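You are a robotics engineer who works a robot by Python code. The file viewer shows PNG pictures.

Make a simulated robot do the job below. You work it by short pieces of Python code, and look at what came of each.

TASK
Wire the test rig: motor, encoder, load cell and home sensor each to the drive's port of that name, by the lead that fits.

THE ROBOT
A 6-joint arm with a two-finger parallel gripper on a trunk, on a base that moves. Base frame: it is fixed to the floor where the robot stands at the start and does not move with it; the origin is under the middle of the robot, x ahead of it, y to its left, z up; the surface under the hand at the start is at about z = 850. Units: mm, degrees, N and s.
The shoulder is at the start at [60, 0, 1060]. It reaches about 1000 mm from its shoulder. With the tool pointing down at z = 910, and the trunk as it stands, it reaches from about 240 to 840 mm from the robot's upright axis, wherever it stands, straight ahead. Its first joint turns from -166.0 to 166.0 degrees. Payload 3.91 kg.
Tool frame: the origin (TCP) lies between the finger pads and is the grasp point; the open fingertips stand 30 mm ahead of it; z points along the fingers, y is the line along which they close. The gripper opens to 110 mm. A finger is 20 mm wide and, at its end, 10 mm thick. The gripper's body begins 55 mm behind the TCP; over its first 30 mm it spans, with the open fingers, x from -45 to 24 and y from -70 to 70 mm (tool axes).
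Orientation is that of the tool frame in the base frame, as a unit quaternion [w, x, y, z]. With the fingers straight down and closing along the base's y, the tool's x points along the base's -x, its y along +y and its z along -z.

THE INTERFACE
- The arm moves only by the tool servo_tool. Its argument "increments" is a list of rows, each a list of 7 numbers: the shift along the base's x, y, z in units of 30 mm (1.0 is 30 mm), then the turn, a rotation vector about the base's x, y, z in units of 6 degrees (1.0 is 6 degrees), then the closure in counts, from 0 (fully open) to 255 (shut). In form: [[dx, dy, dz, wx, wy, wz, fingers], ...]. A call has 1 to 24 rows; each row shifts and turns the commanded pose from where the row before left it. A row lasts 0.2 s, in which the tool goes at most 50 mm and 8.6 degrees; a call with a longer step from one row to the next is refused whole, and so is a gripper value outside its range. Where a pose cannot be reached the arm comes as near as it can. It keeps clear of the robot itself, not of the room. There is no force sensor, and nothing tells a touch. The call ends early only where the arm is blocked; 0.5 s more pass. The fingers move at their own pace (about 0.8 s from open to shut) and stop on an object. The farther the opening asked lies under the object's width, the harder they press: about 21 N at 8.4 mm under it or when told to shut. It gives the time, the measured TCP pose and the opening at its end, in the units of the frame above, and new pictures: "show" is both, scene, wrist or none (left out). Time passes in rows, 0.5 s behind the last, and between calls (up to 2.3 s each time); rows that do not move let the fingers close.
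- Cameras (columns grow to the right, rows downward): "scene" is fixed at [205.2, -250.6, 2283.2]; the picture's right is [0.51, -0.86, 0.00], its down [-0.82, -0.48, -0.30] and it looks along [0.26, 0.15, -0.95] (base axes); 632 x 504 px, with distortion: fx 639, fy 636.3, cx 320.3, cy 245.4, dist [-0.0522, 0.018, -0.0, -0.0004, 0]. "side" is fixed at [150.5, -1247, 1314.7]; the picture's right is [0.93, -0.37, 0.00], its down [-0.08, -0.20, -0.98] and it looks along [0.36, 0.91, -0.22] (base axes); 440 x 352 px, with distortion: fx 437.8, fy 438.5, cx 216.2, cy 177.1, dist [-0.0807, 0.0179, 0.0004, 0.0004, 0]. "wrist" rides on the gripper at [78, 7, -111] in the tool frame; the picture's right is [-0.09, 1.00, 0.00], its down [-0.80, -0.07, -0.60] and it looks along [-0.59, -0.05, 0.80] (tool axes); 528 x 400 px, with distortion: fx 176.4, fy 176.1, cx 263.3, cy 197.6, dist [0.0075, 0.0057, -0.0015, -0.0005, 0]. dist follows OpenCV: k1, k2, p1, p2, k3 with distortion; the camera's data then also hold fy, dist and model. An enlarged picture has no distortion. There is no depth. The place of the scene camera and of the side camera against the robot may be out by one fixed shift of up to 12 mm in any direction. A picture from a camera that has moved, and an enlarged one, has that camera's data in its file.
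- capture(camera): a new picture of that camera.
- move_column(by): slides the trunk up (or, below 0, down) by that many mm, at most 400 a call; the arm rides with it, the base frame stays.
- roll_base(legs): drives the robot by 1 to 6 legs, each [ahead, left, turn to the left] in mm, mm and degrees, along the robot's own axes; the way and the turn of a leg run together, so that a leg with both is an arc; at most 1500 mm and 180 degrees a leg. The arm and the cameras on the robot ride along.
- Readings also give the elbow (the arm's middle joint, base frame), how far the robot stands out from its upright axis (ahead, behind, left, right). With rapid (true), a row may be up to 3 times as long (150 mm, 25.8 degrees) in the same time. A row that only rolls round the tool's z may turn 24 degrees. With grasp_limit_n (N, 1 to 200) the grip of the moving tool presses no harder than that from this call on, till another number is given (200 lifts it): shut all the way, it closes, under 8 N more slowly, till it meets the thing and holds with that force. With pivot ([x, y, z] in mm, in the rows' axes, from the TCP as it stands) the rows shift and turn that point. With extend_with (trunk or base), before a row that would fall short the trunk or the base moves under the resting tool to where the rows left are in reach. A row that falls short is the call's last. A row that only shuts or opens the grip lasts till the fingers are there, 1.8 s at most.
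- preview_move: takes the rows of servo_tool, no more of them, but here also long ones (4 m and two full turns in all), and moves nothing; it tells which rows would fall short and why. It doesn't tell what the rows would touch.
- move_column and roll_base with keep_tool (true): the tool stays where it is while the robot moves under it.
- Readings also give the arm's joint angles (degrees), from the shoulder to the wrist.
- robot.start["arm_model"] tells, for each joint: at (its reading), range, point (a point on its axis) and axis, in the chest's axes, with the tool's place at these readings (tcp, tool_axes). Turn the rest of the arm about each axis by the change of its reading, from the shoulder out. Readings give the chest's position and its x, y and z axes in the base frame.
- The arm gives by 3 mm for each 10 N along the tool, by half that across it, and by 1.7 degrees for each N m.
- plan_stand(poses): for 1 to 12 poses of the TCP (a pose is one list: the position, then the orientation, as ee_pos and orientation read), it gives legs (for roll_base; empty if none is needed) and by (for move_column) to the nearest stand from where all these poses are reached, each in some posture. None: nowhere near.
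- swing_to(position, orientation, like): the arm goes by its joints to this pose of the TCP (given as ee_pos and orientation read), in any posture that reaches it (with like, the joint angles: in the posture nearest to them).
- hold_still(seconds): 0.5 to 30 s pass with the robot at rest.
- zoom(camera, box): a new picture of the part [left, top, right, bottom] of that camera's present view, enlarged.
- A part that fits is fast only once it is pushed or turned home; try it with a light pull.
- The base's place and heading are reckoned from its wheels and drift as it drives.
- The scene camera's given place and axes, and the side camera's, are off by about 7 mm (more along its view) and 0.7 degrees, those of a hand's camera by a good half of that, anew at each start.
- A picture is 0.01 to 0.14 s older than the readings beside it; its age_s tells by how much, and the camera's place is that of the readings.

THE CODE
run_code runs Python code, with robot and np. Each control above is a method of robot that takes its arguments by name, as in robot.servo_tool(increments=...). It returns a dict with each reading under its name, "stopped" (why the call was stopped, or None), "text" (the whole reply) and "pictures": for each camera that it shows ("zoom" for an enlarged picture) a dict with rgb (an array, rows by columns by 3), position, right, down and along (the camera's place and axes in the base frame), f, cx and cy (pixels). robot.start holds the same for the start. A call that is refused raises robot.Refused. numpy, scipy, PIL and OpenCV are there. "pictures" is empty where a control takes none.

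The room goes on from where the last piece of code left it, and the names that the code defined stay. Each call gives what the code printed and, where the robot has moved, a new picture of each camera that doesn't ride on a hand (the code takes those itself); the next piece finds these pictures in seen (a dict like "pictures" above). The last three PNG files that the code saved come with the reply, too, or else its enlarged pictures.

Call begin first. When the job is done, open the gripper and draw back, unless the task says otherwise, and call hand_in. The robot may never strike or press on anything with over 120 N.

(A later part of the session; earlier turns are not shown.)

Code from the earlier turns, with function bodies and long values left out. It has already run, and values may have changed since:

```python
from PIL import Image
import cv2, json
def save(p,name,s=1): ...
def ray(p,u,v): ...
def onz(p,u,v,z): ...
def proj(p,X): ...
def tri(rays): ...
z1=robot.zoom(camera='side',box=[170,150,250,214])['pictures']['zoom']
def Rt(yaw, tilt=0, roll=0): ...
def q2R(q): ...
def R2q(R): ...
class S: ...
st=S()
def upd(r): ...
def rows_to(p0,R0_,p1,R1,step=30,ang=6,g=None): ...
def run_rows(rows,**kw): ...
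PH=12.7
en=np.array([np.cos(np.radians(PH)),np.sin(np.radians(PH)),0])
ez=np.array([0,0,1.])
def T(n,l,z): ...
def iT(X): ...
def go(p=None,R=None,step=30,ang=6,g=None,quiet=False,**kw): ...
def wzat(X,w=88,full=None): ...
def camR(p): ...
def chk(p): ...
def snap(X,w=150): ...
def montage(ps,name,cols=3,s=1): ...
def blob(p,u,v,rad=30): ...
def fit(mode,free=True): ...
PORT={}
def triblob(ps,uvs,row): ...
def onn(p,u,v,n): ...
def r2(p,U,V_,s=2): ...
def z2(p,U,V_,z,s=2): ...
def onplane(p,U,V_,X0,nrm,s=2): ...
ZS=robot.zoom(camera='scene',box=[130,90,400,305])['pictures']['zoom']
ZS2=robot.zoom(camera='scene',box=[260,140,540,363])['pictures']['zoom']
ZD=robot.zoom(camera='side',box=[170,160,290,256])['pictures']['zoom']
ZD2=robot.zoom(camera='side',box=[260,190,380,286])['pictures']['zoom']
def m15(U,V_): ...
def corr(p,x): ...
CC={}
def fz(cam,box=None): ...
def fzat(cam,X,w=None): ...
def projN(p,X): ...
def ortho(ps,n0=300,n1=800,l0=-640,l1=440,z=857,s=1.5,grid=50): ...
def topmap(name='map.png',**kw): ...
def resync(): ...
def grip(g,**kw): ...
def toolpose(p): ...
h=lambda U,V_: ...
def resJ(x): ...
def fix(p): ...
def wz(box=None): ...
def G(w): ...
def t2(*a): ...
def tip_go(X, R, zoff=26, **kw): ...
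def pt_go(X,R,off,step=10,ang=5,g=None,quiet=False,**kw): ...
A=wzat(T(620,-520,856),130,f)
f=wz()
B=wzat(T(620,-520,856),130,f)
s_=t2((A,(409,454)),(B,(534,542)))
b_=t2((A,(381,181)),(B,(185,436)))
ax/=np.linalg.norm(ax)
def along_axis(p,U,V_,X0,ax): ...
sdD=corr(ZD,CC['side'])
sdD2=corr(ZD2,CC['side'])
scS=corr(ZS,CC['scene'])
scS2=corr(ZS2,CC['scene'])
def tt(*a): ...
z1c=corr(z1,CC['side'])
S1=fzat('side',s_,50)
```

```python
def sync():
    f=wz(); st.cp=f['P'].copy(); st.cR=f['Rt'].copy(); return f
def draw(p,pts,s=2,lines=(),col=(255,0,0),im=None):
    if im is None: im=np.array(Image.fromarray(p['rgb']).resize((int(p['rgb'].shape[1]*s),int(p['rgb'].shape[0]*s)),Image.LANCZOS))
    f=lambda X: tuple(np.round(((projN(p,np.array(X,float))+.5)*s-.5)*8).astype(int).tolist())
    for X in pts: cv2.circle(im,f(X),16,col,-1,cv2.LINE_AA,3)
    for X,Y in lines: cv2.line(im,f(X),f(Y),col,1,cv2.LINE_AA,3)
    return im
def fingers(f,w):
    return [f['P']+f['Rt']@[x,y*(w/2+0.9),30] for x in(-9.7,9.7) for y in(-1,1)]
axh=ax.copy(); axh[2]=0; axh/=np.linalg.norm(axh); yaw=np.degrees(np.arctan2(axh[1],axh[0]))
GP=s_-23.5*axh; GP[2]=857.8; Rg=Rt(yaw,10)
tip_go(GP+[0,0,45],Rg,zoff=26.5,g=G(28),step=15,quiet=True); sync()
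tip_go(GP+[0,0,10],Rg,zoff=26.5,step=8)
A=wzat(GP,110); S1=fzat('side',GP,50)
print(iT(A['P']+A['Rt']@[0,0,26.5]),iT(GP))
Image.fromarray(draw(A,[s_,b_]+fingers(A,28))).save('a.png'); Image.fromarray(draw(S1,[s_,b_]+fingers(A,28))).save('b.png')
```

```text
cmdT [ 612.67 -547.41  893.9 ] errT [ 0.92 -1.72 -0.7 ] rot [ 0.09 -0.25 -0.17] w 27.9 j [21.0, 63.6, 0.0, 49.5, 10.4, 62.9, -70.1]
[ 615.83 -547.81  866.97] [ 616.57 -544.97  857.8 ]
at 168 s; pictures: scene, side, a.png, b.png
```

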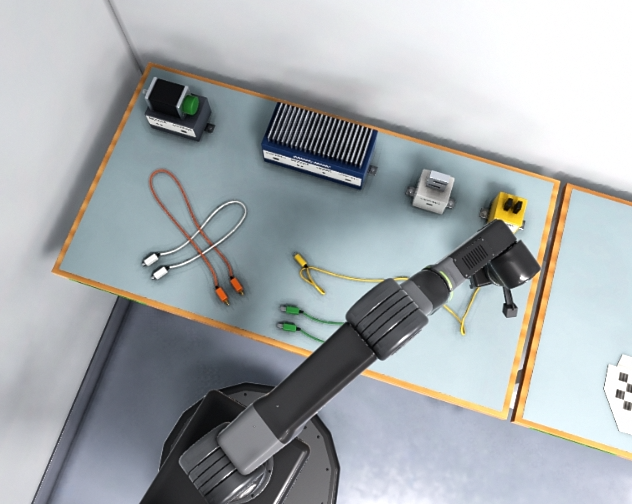

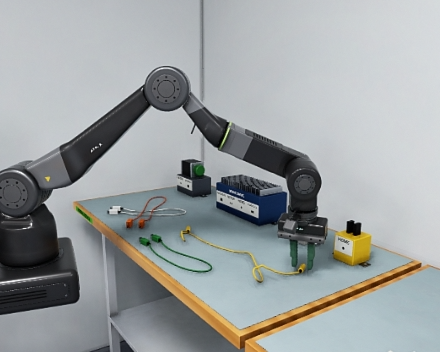

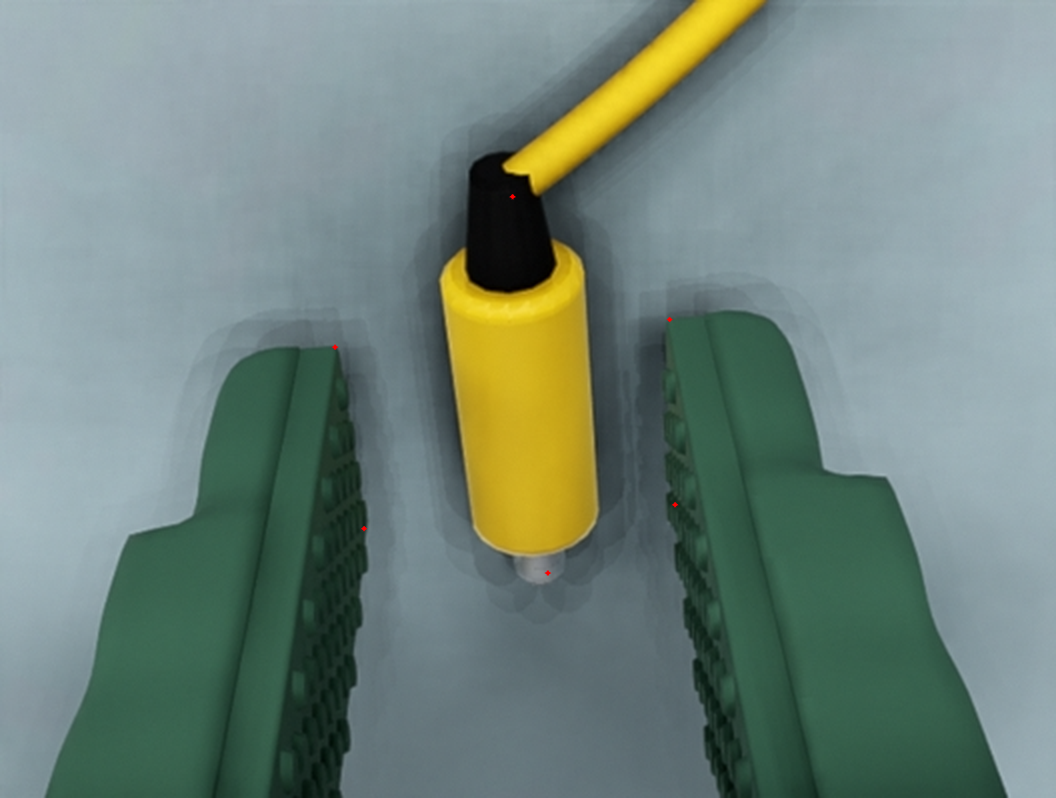

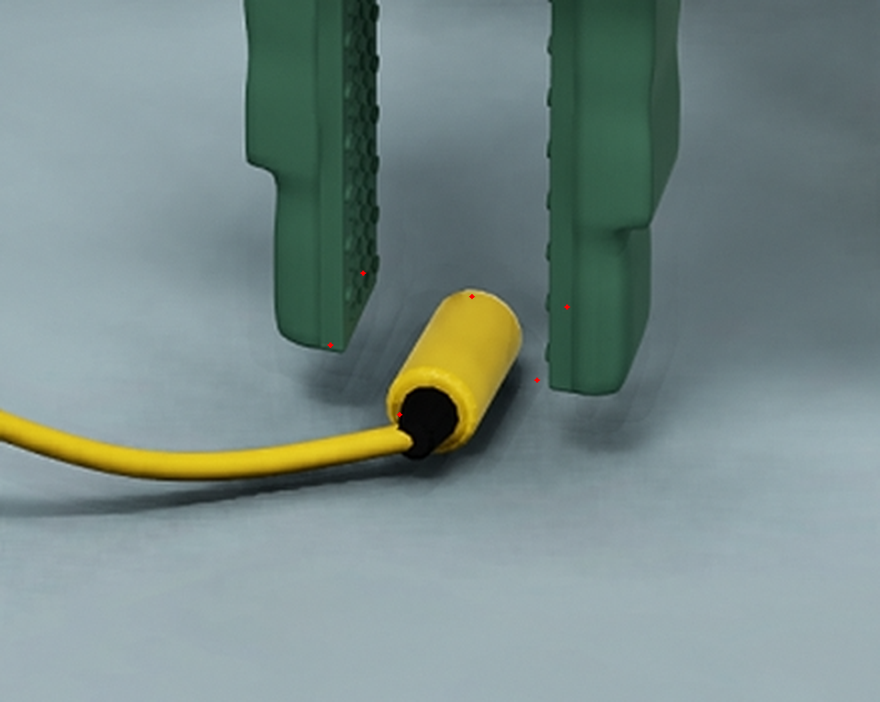

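```python
b2=t2((A,(501,172)),(S1,(402.5,433)))
s2=z2(A,540,561,b2[2]); print(iT(s2),np.linalg.norm(s2-b2))
axh=(s2-b2); axh/=np.linalg.norm(axh); yaw=np.degrees(np.arctan2(axh[1],axh[0])); print(yaw-PH)
GP=s2-23.5*axh
st.cp=A['P'].copy(); st.cR=A['Rt'].copy()
tip_go(GP,Rt(yaw,10),zoff=26.7,step=4)
S1=fzat('side',GP,50)
print(grip(255,grasp_limit_n=200))
A=wzat(GP,88)
go(st.cp+[0,0,40],step=8)
A2=wzat(GP+[0,0,40],88); S2=fzat('side',GP+[0,0,40],50)
montage([S1,A,S2,A2],'a.png',2,1.3)
```

```text
[ 597.04 -558.21  855.96] [0.03, 0.03]
[ 636.69 -533.22  855.96] 46.858372772966256
32.22222087866544
cmdT [ 612.88 -548.22  882.25] errT [ 0.96 -0.25  0.65] rot [0.19 0.02 0.19] w 27.9 j [20.9, 64.4, 0.0, 49.6, 10.5, 62.2, -70.7]
11.8
cmdT [ 612.88 -548.22  922.25] errT [ 2.28  0.17 -0.15] rot [0.19 0.02 0.19] w 11.8 j [20.9, 61.6, 0.0, 48.5, 10.2, 66.1, -69.9]
at 171 s; pictures: scene, side, a.png
```

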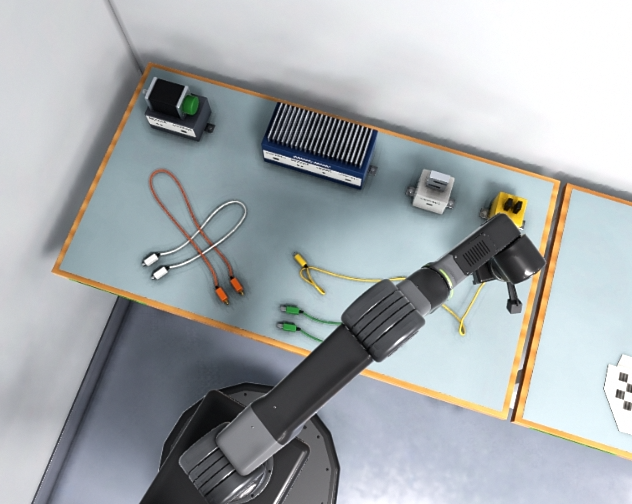

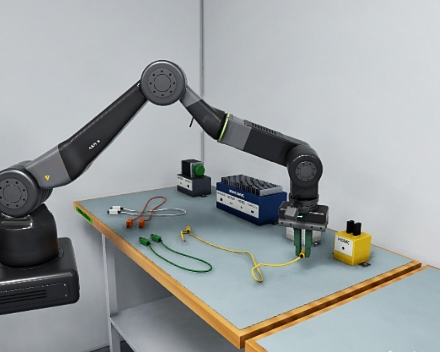

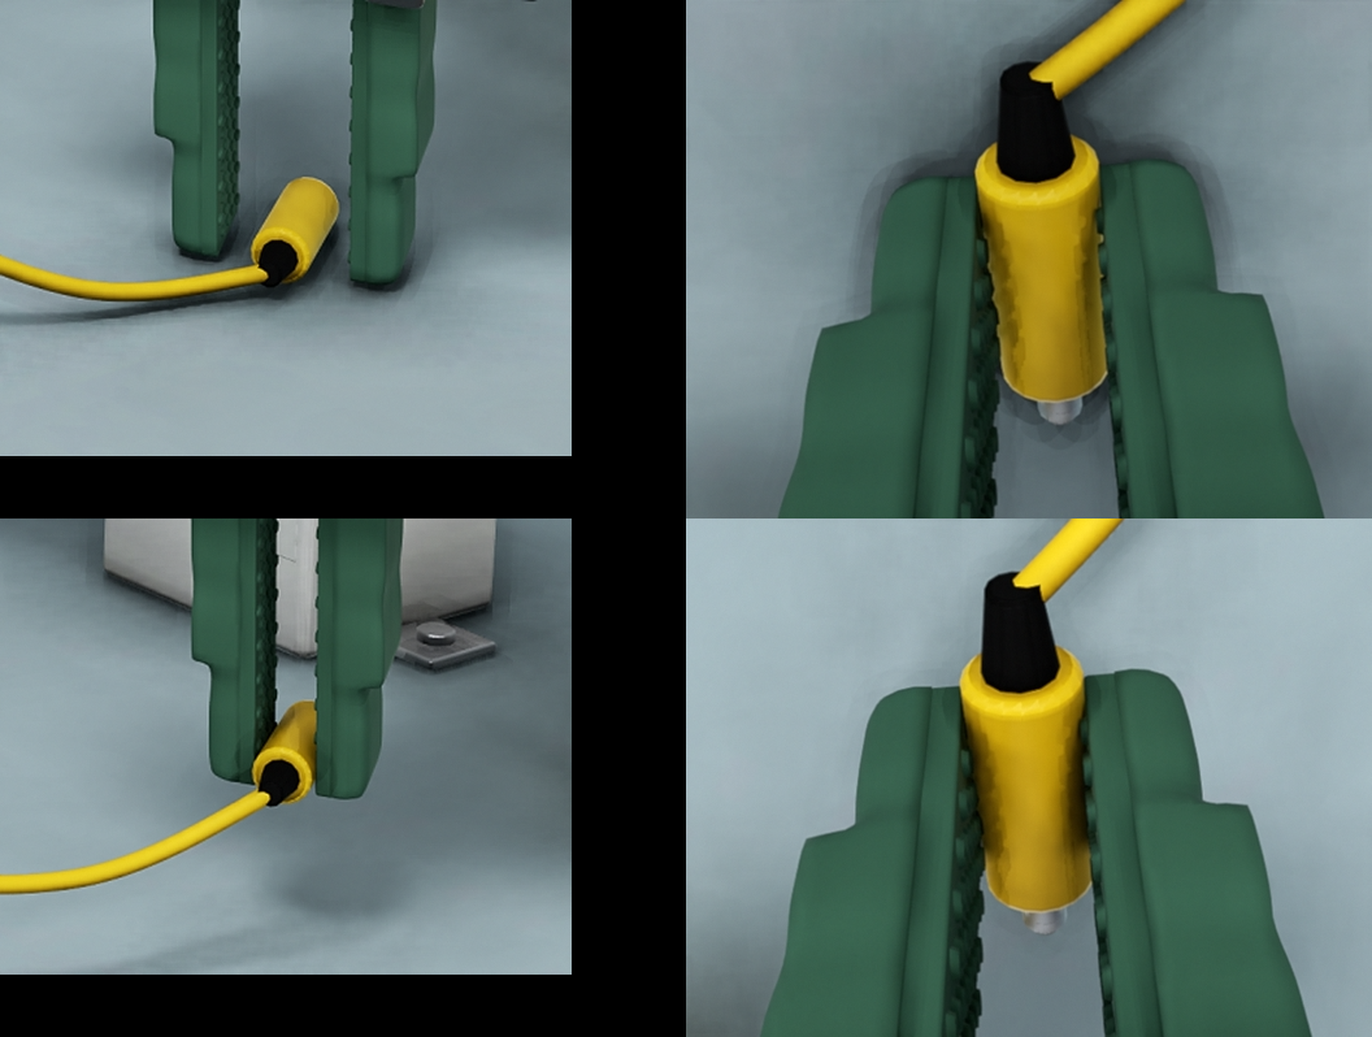

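```python
FY=12.3  # yaw of the port axes
fn=np.array([np.cos(np.radians(FY)),np.sin(np.radians(FY)),0]); fl=np.array([-fn[1],fn[0],0])
def F(v): return np.array([v@fn,v@fl,v[2]])
def fwd_tool(tilt): return np.array([-np.cos(np.radians(tilt)),0,np.sin(np.radians(tilt))])
OFF=np.array([0,0,26.7])+fwd_tool(10)*26.5   # pin tip in tool frame
pt_go(PORT['home']-fn*45,Rt(FY,10),OFF,step=12,quiet=True); sync()
pt_go(PORT['home']-fn*15,Rt(FY,10),OFF,step=8)
def views(X,ww=88,sw=44):
    A=wzat(X-fn*22,ww); S=fzat('side',X-fn*25,sw); return A,S
A,S1=views(PORT['home'])
tipw=A['P']+A['Rt']@OFF
Image.fromarray(draw(A,[tipw,PORT['home']])).save('a.png'); Image.fromarray(draw(S1,[tipw,PORT['home']])).save('b.png')
```

```text
cmdT [ 698.6  -569.2   913.68] errT [ 0.49  1.01 -1.08] rot [0.17 0.09 0.17] w 11.8 j [17.5, 71.6, 0.0, 29.5, 5.5, 70.4, -31.5]
at 174 s; pictures: scene, side, a.png, b.png
```

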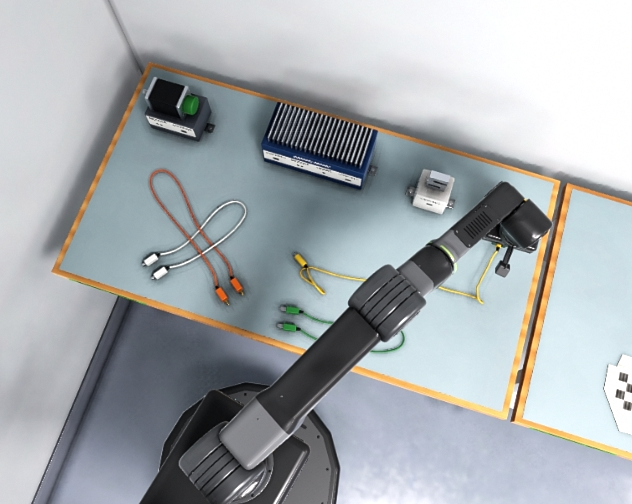

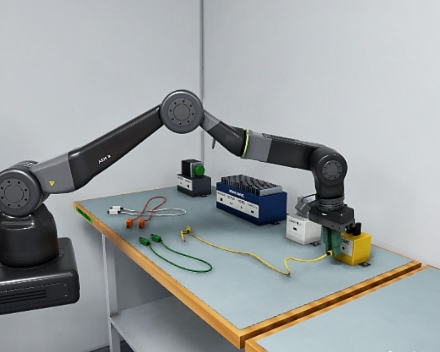

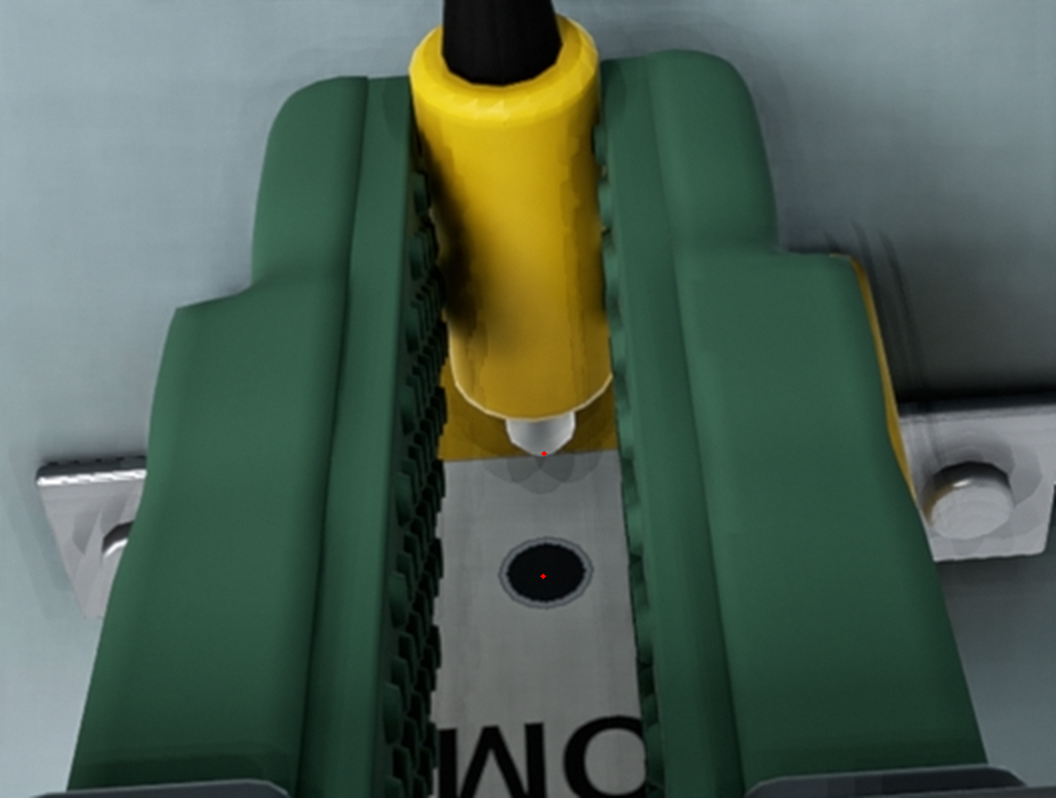

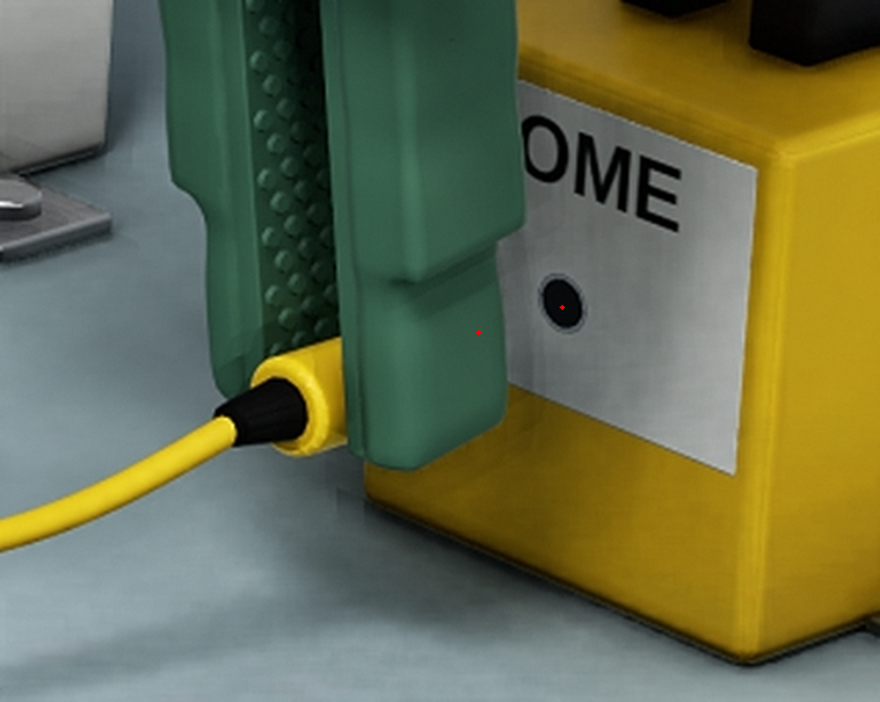

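```python
def at_dist(p,uv,X0,L):
    o,d=r2(p,*uv); b=(o-X0)@d; c=(o-X0)@(o-X0)-L*L; t=-b+np.sqrt(b*b-c); return o+d*t
Pq=t2((A,(546,573)),(S1,(562,303)))
Rr=t2((A,(501,50)),(S1,(283,408.5)))
for L in (36.2,36.7,37.2):
    Tt=at_dist(A,(541,421),Rr,L); a=F(Tt-Rr); print(L,'port-tip',F(Pq-Tt),'yaw',np.degrees(np.arctan2(a[1],a[0])),'pitch',np.degrees(np.arctan2(a[2],a[0])))
print('rear in tool',(Rr-A['P'])@A['Rt'],'tip in tool',(Tt-A['P'])@A['Rt'])
print('port dia',np.linalg.norm(onplane(A,506,574,Pq,fn)-onplane(A,586,571,Pq,fn)))
```

```text
[ 744.7  -569.33  887.58] [0.37, 0.37]
[ 691.26 -568.55  884.81] [0.61, 0.61]
36.2 port-tip [17.25 -0.93  2.28] yaw 0.82919422438563 pitch 0.7820733491959173
36.7 port-tip [16.75 -0.91  2.77] yaw 0.7923376470034011 pitch 0.015262824733499412
37.2 port-tip [16.25 -0.9   3.24] yaw 0.7569235359360367 pitch -0.721532485905063
rear in tool [12.14 -0.46 26.66] tip in tool [-24.42  -0.04  33.5 ]
port dia 7.0038403520893
at 174 s; pictures: none, as the robot has not moved
```

```python
def shift_of(p0,p1,rect,srch=70):
    x0,y0,x1,y1=[int(v/2) for v in rect]
    t=p0['rgb'][y0:y1,x0:x1]; H,W=p1['rgb'].shape[:2]
    a=max(0,x0-srch);b=max(0,y0-srch)
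    m=cv2.matchTemplate(p1['rgb'][b:min(H,y1+srch),a:min(W,x1+srch)],t,cv2.TM_CCOEFF_NORMED)
    j,i=np.unravel_index(m.argmax(),m.shape)
    def sub(l,c,r): return 0.5*(l-r)/(l-2*c+r)
    dx=sub(*m[j,i-1:i+2]) if 0<i<m.shape[1]-1 else 0; dy=sub(*m[j-1:j+2,i]) if 0<j<m.shape[0]-1 else 0
    return 2*np.array([a+i+dx-x0,b+j+dy-y0]),float(m.max())
def boxof(cam,X,w):
    base=corr(robot.start['pictures'][cam],CC[cam]); H,W=base['rgb'].shape[:2]; h_=w*H/W; u,v=proj(base,X)
    return [u-w/2,v-h_/2,u+w/2,v+h_/2]
def rel(d,**kw):
    d=np.array(d,float); return go(st.cp+fn*d[0]+fl*d[1]+ez*d[2],**kw)
WB=[220,150,308,217]
K=S(); K.port=PORT['home']; K.sbox=boxof('side',PORT['home']-fn*25,44); K.S0=S1; K.rect=(255,360,420,465); K.sref=np.array([283,408.5]); K.sport=(562,303)
K.refdir=(r2(A,501,50)[1])@A['Rt']; K.tipv=(at_dist(A,(541,421),Rr,36.7)-Rr)@A['Rt']; K.Pq=Pq
def meas(useport=True,name='a.png'):
    A=wz(WB); S1=fz('side',K.sbox)
    sh,q=shift_of(K.S0,S1,K.rect)
    Rr,e1=tri([(A['position'],A['Rt']@K.refdir),r2(S1,*(K.sref+sh))])
    Tt=Rr+A['Rt']@K.tipv
    uv=proj(A,K.Pq); b=blob(A,*uv,rad=45) if useport else None
    if b is not None:
        Pq,e2=tri([ray(A,*b),r2(S1,*K.sport)]); print('port-tip',F(Pq-Tt),e1,e2,'q',round(q,2))
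    else: Pq=K.Pq; print('port-tip(no blob)',F(Pq-Tt),e1,'q',round(q,2))
    K.A=A;K.S=S1;K.Tt=Tt
    montage([draw(A,[Tt,Pq],1.5),draw(S1,[Tt,Pq,Rr],1.5)],name,2)
    return F(Pq-Tt)
rel([10,-0.9,2.8],step=4)
d=meas()
```

```text
cmdT [ 708.59 -570.17  916.48] errT [-0.52 -0.46 -0.98] rot [0.17 0.09 0.17] w 11.8 j [17.2, 73.1, 0.0, 26.0, 5.4, 72.4, -31.0]
port-tip [7.06 0.44 0.19] [1.35, 1.35] [1.3, 1.3] q 0.99
at 175 s; pictures: scene, side, a.png
```

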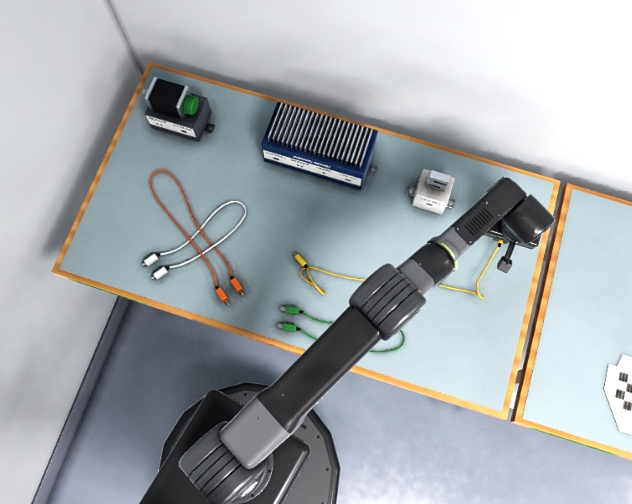

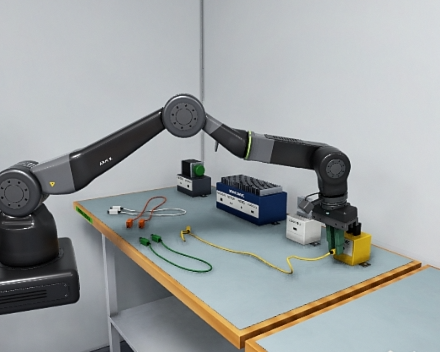

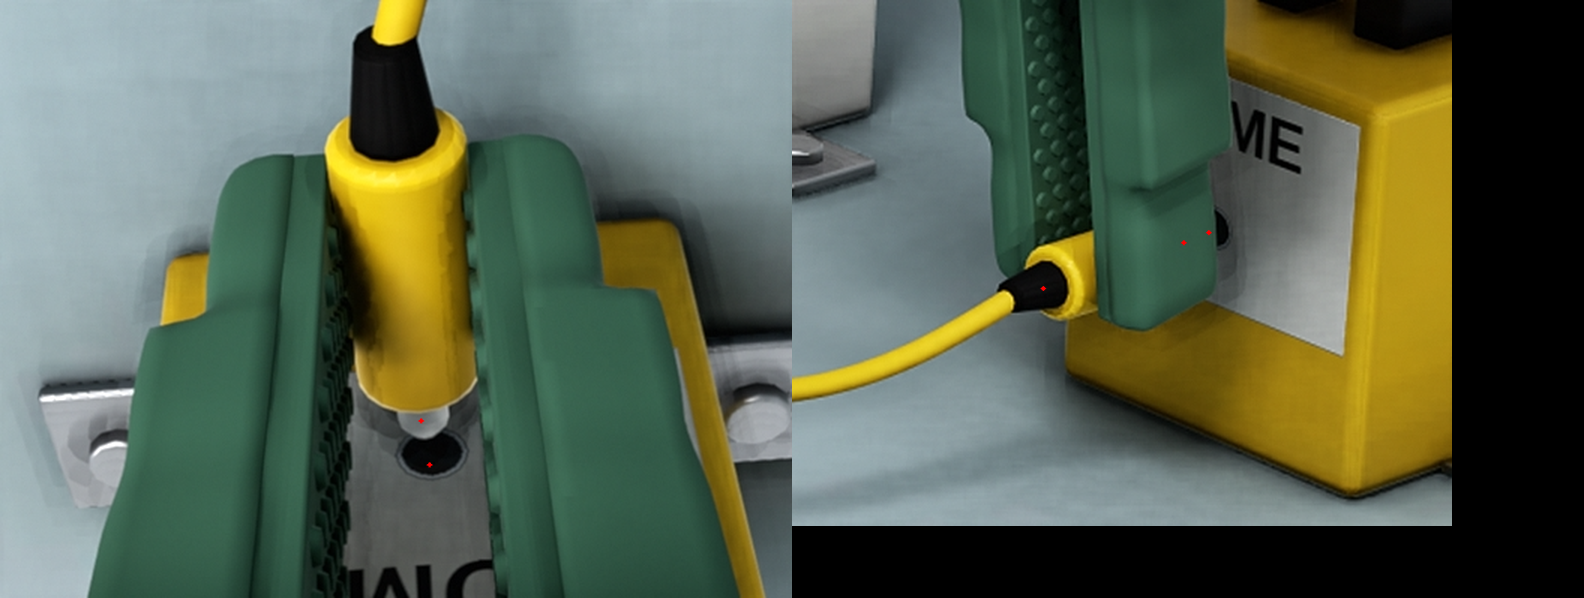

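```python
def travel():
    S1=fz('side',K.sbox); sh,q=shift_of(K.S0,S1,K.rect)
    # displacement in the n-z plane from the side picture, lateral assumed aligned with the port
    Rr=onplane(S1,*(K.sref+sh),K.Pq,fl); Tt=Rr+st.cR@K.tipv
    d=F(K.Pq-Tt); print('side: port-tip',d,'q',round(q,2)); return d
travel()
rel([7,0.4,0.2],step=2); travel(); meas(False,'a.png')
rel([4,0,0],step=2); travel(); meas(False,'b.png')
```

```text
side: port-tip [ 5.17 -0.44  0.83] q 0.99
cmdT [ 715.6  -569.82  916.68] errT [-2.48  1.54 -1.18] rot [0.17 0.21 0.04] w 11.8 j [16.9, 74.1, 0.0, 23.8, 5.2, 73.7, -30.5]
side: port-tip [ 0.14 -0.44  0.22] q 0.97
port-tip(no blob) [ 2.2   0.81 -0.34] [0.41, 0.41] q 0.97
cmdT [ 719.6  -569.85  916.68] errT [-3.75  0.95 -0.18] rot [ 0.24  0.68 -0.06] w 11.8 j [16.8, 74.8, 0.0, 22.3, 4.9, 74.8, -30.1]
side: port-tip [-2.07 -0.44 -0.09] q 0.97
port-tip(no blob) [-1.37 -0.08  0.13] [0.25, 0.25] q 0.97
at 177 s; pictures: scene, side, a.png, b.png
```

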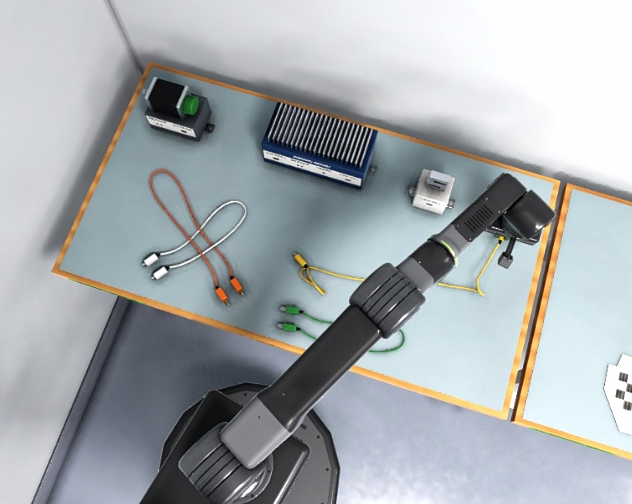

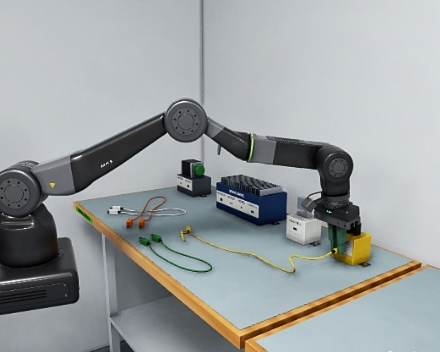

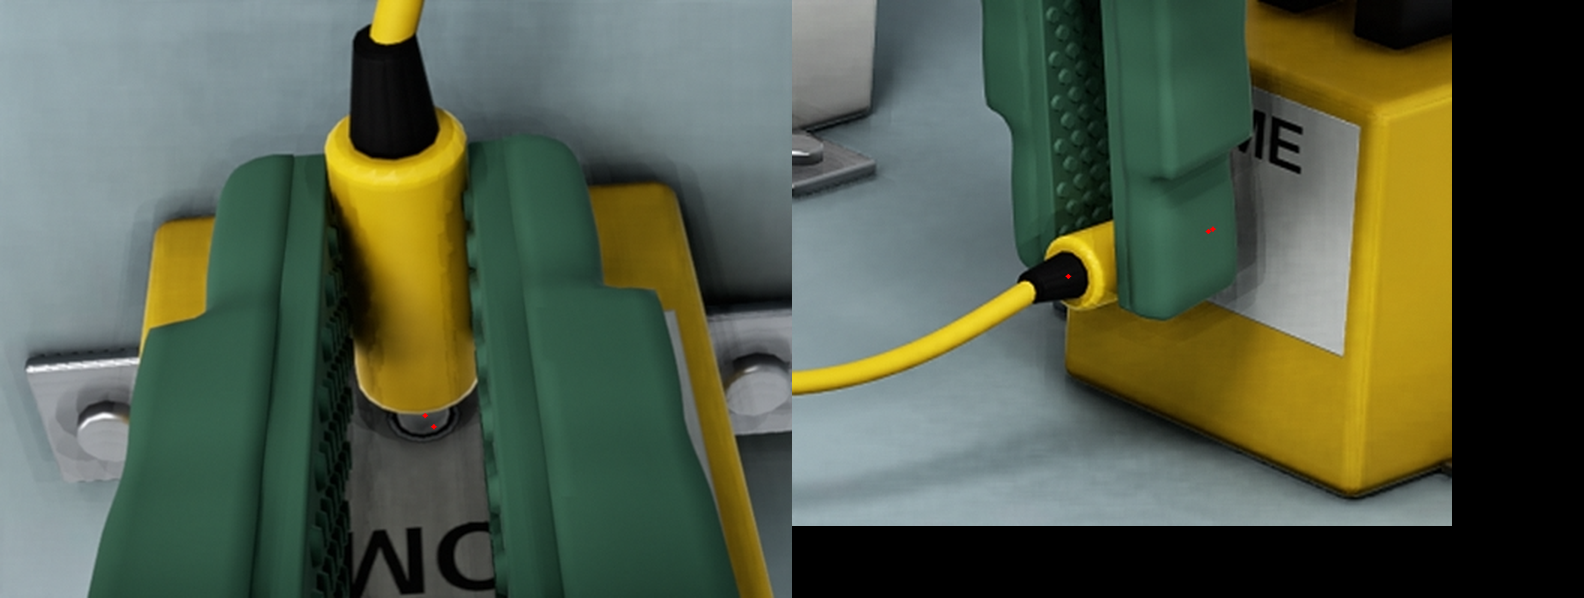

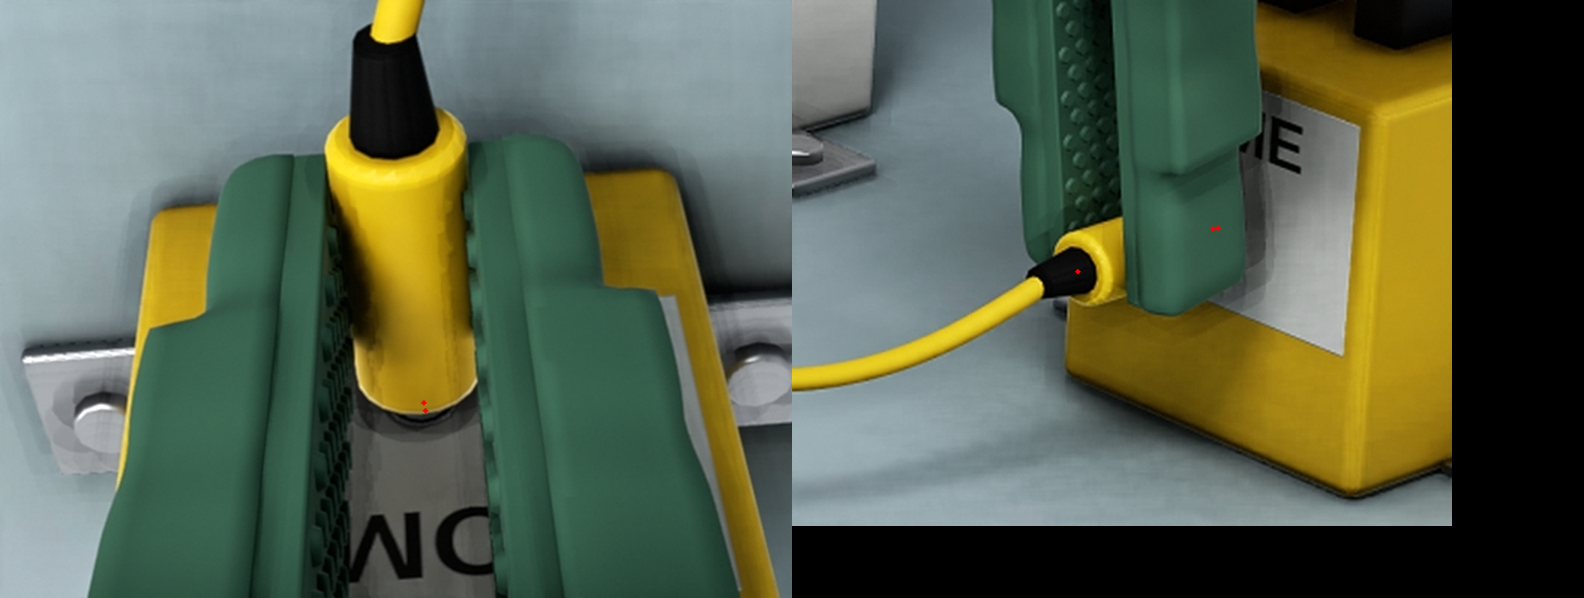

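```python
A0=K.A
for i in range(3):
    rel([2.5,0,0],step=1.5); travel(); A1=wz(WB); print('slip px',shift_of(A0,A1,(480,60,580,260),20))
meas(False,'a.png')
```

```text
cmdT [ 722.1  -569.87  916.68] errT [-3.36  0.63 -0.98] rot [0.23 0.56 0.17] w 11.8 j [16.7, 75.4, 0.0, 21.1, 5.0, 75.3, -30.1]
side: port-tip [-4.78 -0.44  0.07] q 0.96
slip px (array([ 0.09, -0.02]), 0.9997300505638123)
cmdT [ 724.6  -569.88  916.68] errT [-2.63  0.84 -0.48] rot [0.21 0.79 0.17] w 11.8 j [16.6, 75.9, 0.0, 20.0, 5.0, 76.1, -30.0]
side: port-tip [-7.16 -0.44 -0.07] q 0.97
slip px (array([ 0.2 , -0.09]), 0.99943608045578)
cmdT [ 727.1  -569.9   916.68] errT [-5.04  0.84 -0.38] rot [0.17 1.13 0.18] w 11.8 j [16.6, 76.2, 0.0, 19.4, 4.9, 76.6, -29.8]
side: port-tip [-7.15 -0.44 -0.2 ] q 0.96
slip px (array([ 0.25, -0.13]), 0.9994388818740845)
port-tip(no blob) [-4.98  0.01  0.32] [1.18, 1.18] q 0.96
at 180 s; pictures: scene, side, a.png
```

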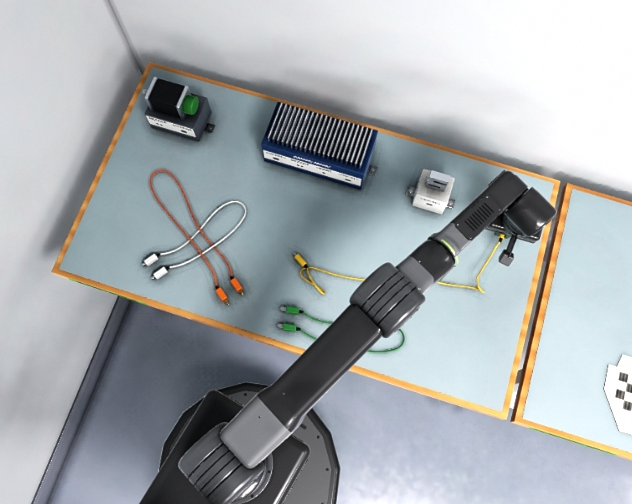

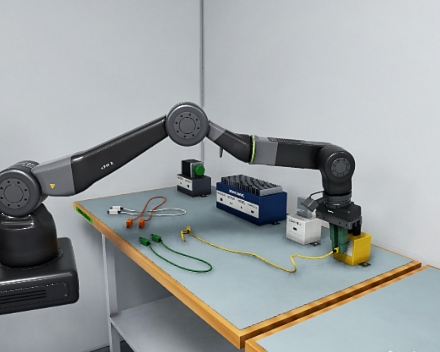

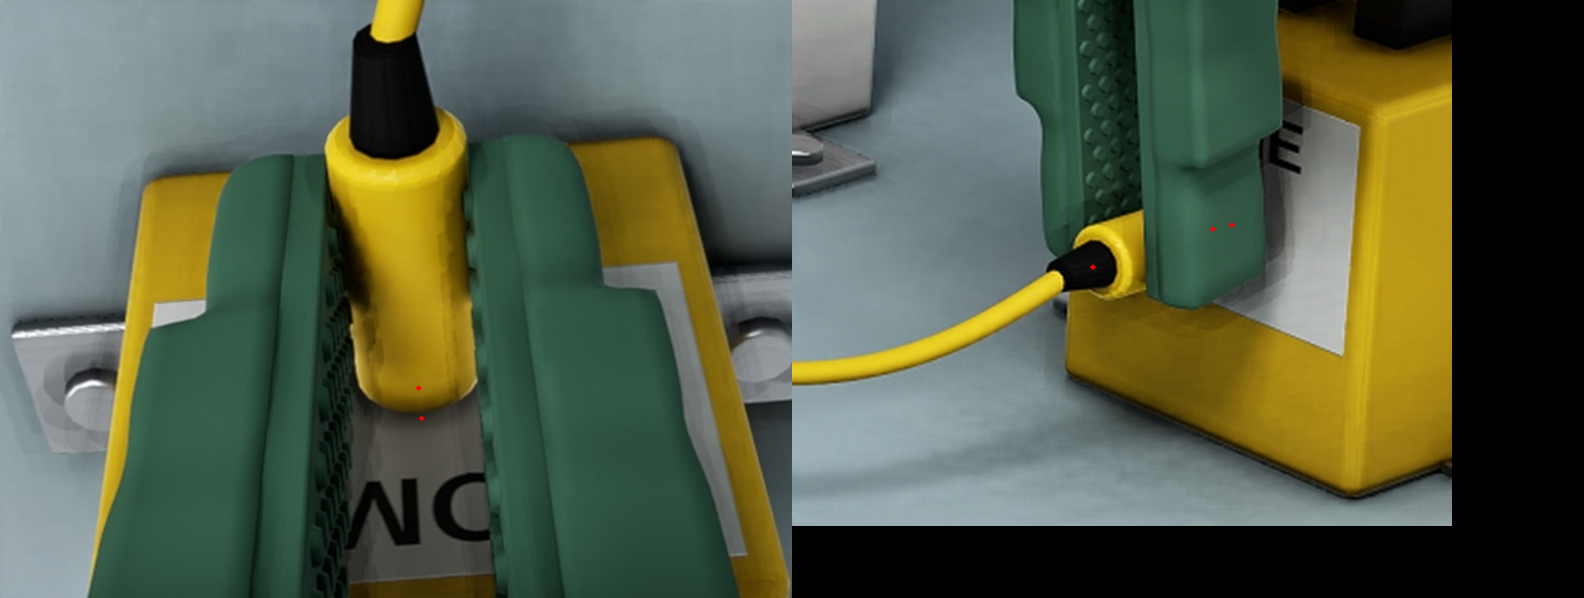

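```python
rel([2,0,0],step=1); travel(); print('slip px',shift_of(A0,wz(WB),(480,60,580,260),20))
for dd in (-4,-3,-2,-1.5):
    rel([dd,0,0],step=1.5); travel(); print('slip px',shift_of(A0,wz(WB),(480,60,580,260),20))
```

```text
cmdT [ 729.1  -569.91  916.68] errT [-6.84  0.81 -0.28] rot [0.38 1.39 0.08] w 11.8 j [16.6, 76.6, 0.0, 18.5, 4.8, 77.4, -29.7]
side: port-tip [-7.19 -0.44 -0.36] q 0.97
slip px (array([ 0.39, -0.2 ]), 0.9993444681167603)
cmdT [ 725.1  -569.89  916.68] errT [-3.04  0.82 -0.38] rot [0.21 0.79 0.17] w 11.8 j [16.6, 76.1, 0.0, 19.6, 4.9, 76.5, -29.8]
side: port-tip [-7.15 -0.44 -0.18] q 0.96
slip px (array([ 0.25, -0.4 ]), 0.9991650581359863)
cmdT [ 722.1  -569.87  916.68] errT [-0.21  0.94 -0.58] rot [0.24 0.57 0.06] w 11.8 j [16.7, 75.6, 0.0, 20.7, 5.0, 75.5, -29.9]
side: port-tip [-7.12 -0.44 -0.  ] q 0.96
slip px (array([ 0.18, -0.41]), 0.9991807341575623)
cmdT [ 720.1  -569.85  916.68] errT [ 1.59  0.97 -0.68] rot [ 0.18  0.21 -0.07] w 11.8 j [16.7, 75.0, 0.0, 21.9, 5.1, 74.5, -30.0]
side: port-tip [-7.   -0.44  0.24] q 0.97
slip px (array([ 0.07, -0.35]), 0.9992780685424805)
cmdT [ 718.6  -569.84  916.68] errT [ 3.02  1.08 -0.78] rot [ 0.2  -0.02 -0.06] w 11.8 j [16.7, 74.7, 0.0, 22.4, 5.1, 73.9, -30.0]
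side: port-tip [-6.91 -0.44  0.29] q 0.97
slip px (array([ 0.05, -0.28]), 0.9992833733558655)
at 183 s; pictures: scene, side, 290_zoom.png, 292_zoom.png, 293_zoom.png
```

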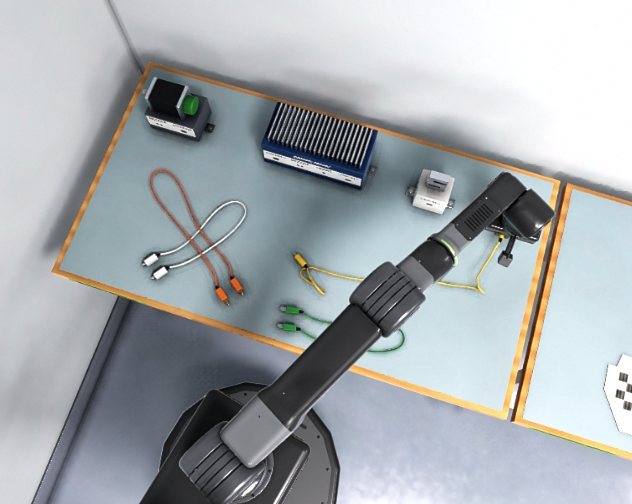

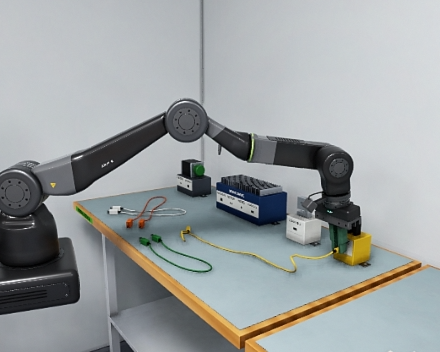

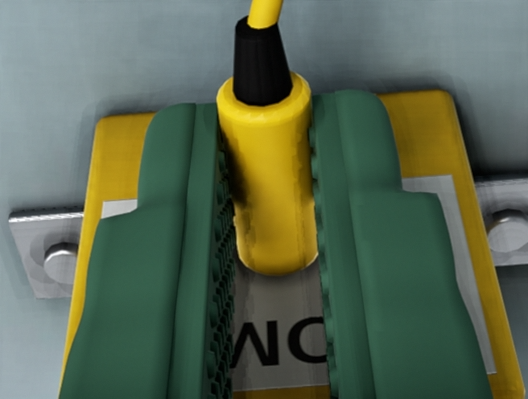

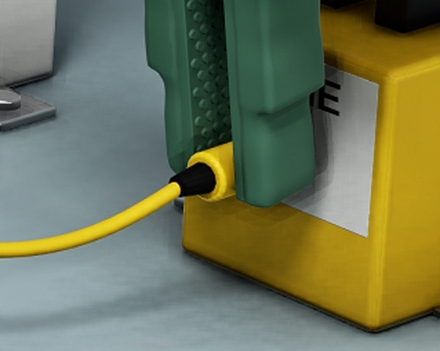

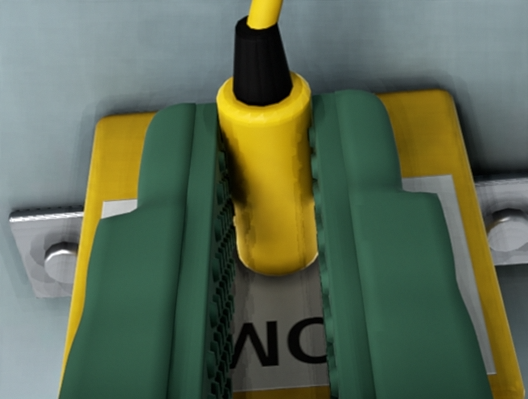

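```python
rel([8,0,0],step=2); travel()
rel([-4.5,0,0],step=2); travel()
print(grip(G(26)))
go(st.cp-st.cR[:,2]*45,step=8,quiet=True)
S1=fz('side',K.sbox); A=wzat(PORT['home']-fn*20,100)
rel([-40,0,60],quiet=True)
montage([S1,A],'a.png',2,1.5)
f=sync()
go(T(520,-200,980),Rt(PH+40,10),g=G(50))
A=wzat(T(530,-120,856),200); save(A,'b.png',2)
```

```text
cmdT [ 726.6  -569.9   916.68] errT [-4.52  0.93 -0.38] rot [ 0.33  0.92 -0.04] w 11.8 j [16.6, 76.0, 0.0, 19.7, 4.9, 76.4, -29.7]
side: port-tip [-7.02 -0.44 -0.2 ] q 0.96
cmdT [ 722.1  -569.87  916.68] errT [-0.19  1.04 -0.58] rot [ 0.06  0.43 -0.31] w 11.8 j [16.6, 75.4, 0.0, 21.0, 4.9, 75.2, -29.7]
side: port-tip [-6.95 -0.44 -0.04] q 0.97
25.7
cmdT [ 520. -200.  980.] errT [-1.71  3.55 -1.5 ] rot [-0.27  0.14 -0.14] w 49.7 j [-10.9, 32.0, 0.0, 95.8, 9.2, 45.1, -47.8]
at 191 s; pictures: scene, side, a.png, b.png
```

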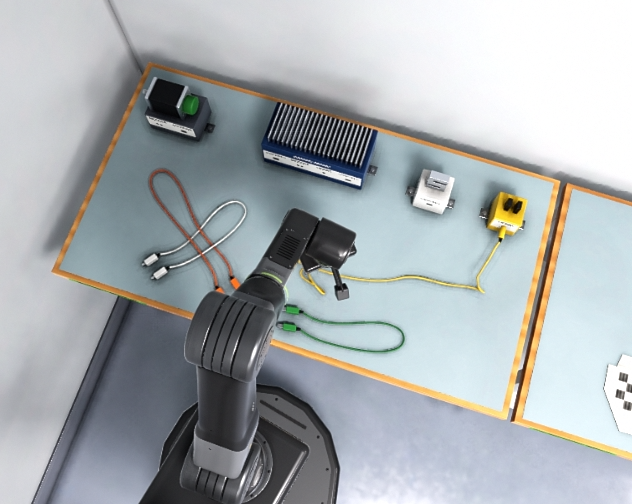

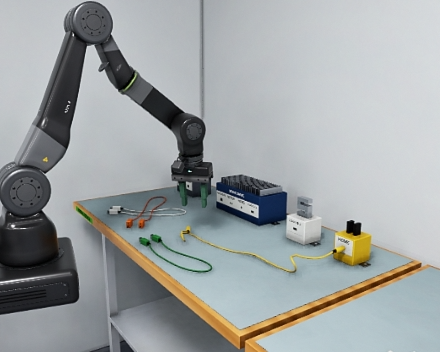

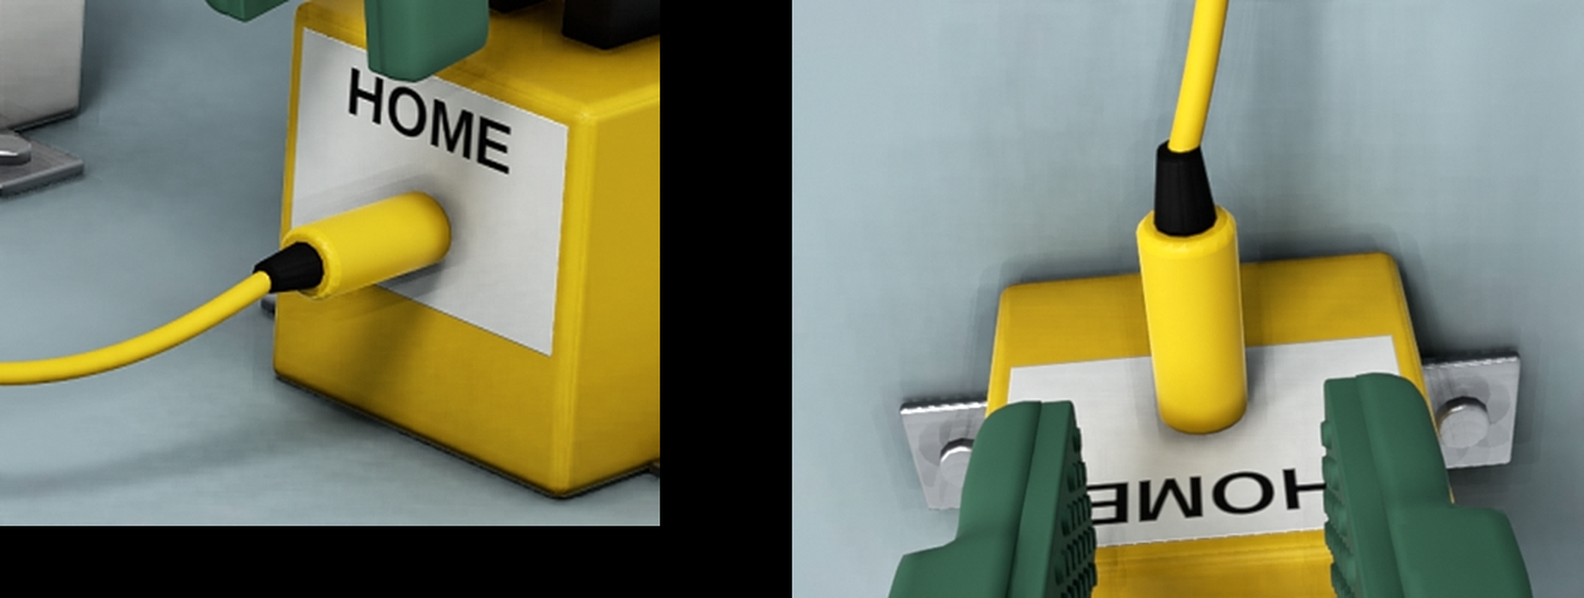

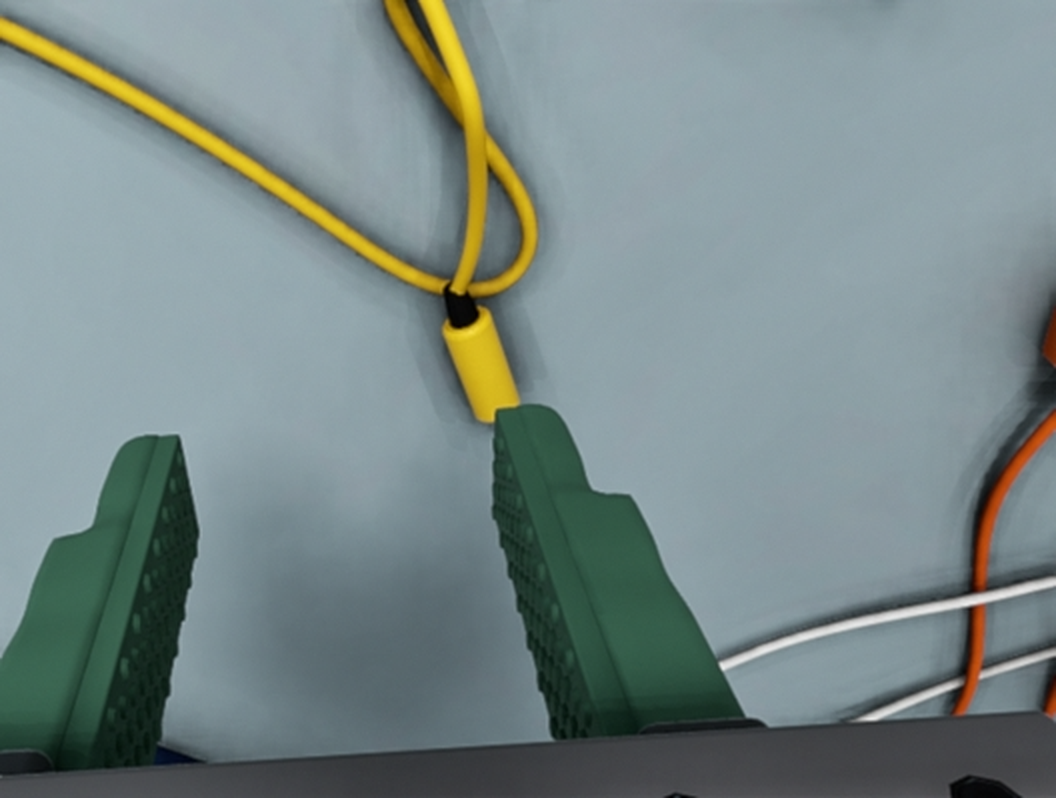

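```python
b_=z2(A,456,290,856); fr=z2(A,497,405,856); print(iT(b_),iT(fr))
axh=fr-b_; axh/=np.linalg.norm(axh); yaw=np.degrees(np.arctan2(axh[1],axh[0])); print(yaw-PH)
GP=b_+axh*23
sync()
tip_go(GP+[0,0,50],Rt(yaw,10),zoff=26.7,g=G(26),step=15,quiet=True); sync()
tip_go(GP+[0,0,16],Rt(yaw,10),zoff=26.7,step=8)
A=wzat(GP,110); S1=fzat('side',GP,50)
Image.fromarray(draw(A,[GP,b_]+fingers(A,26))).save('a.png'); Image.fromarray(draw(S1,[GP,b_]+fingers(A,26))).save('b.png')
print([proj(S1,X)*2 for X in fingers(A,26)])
```

```text
[ 516.66 -158.22  856.  ] [ 536.77 -126.22  856.  ]
57.86484870240827
cmdT [ 526.43 -142.67  898.29] errT [ 0.19 -0.92 -1.89] rot [ 0.37 -0.01  0.15] w 25.8 j [-16.7, 42.1, 0.0, 95.8, 14.1, 36.8, -65.0]
[array([506.8 , 268.41]), array([352.02, 270.18]), array([505.49, 321.89]), array([348.68, 323.73])]
at 195 s; pictures: scene, side, a.png, b.png
```

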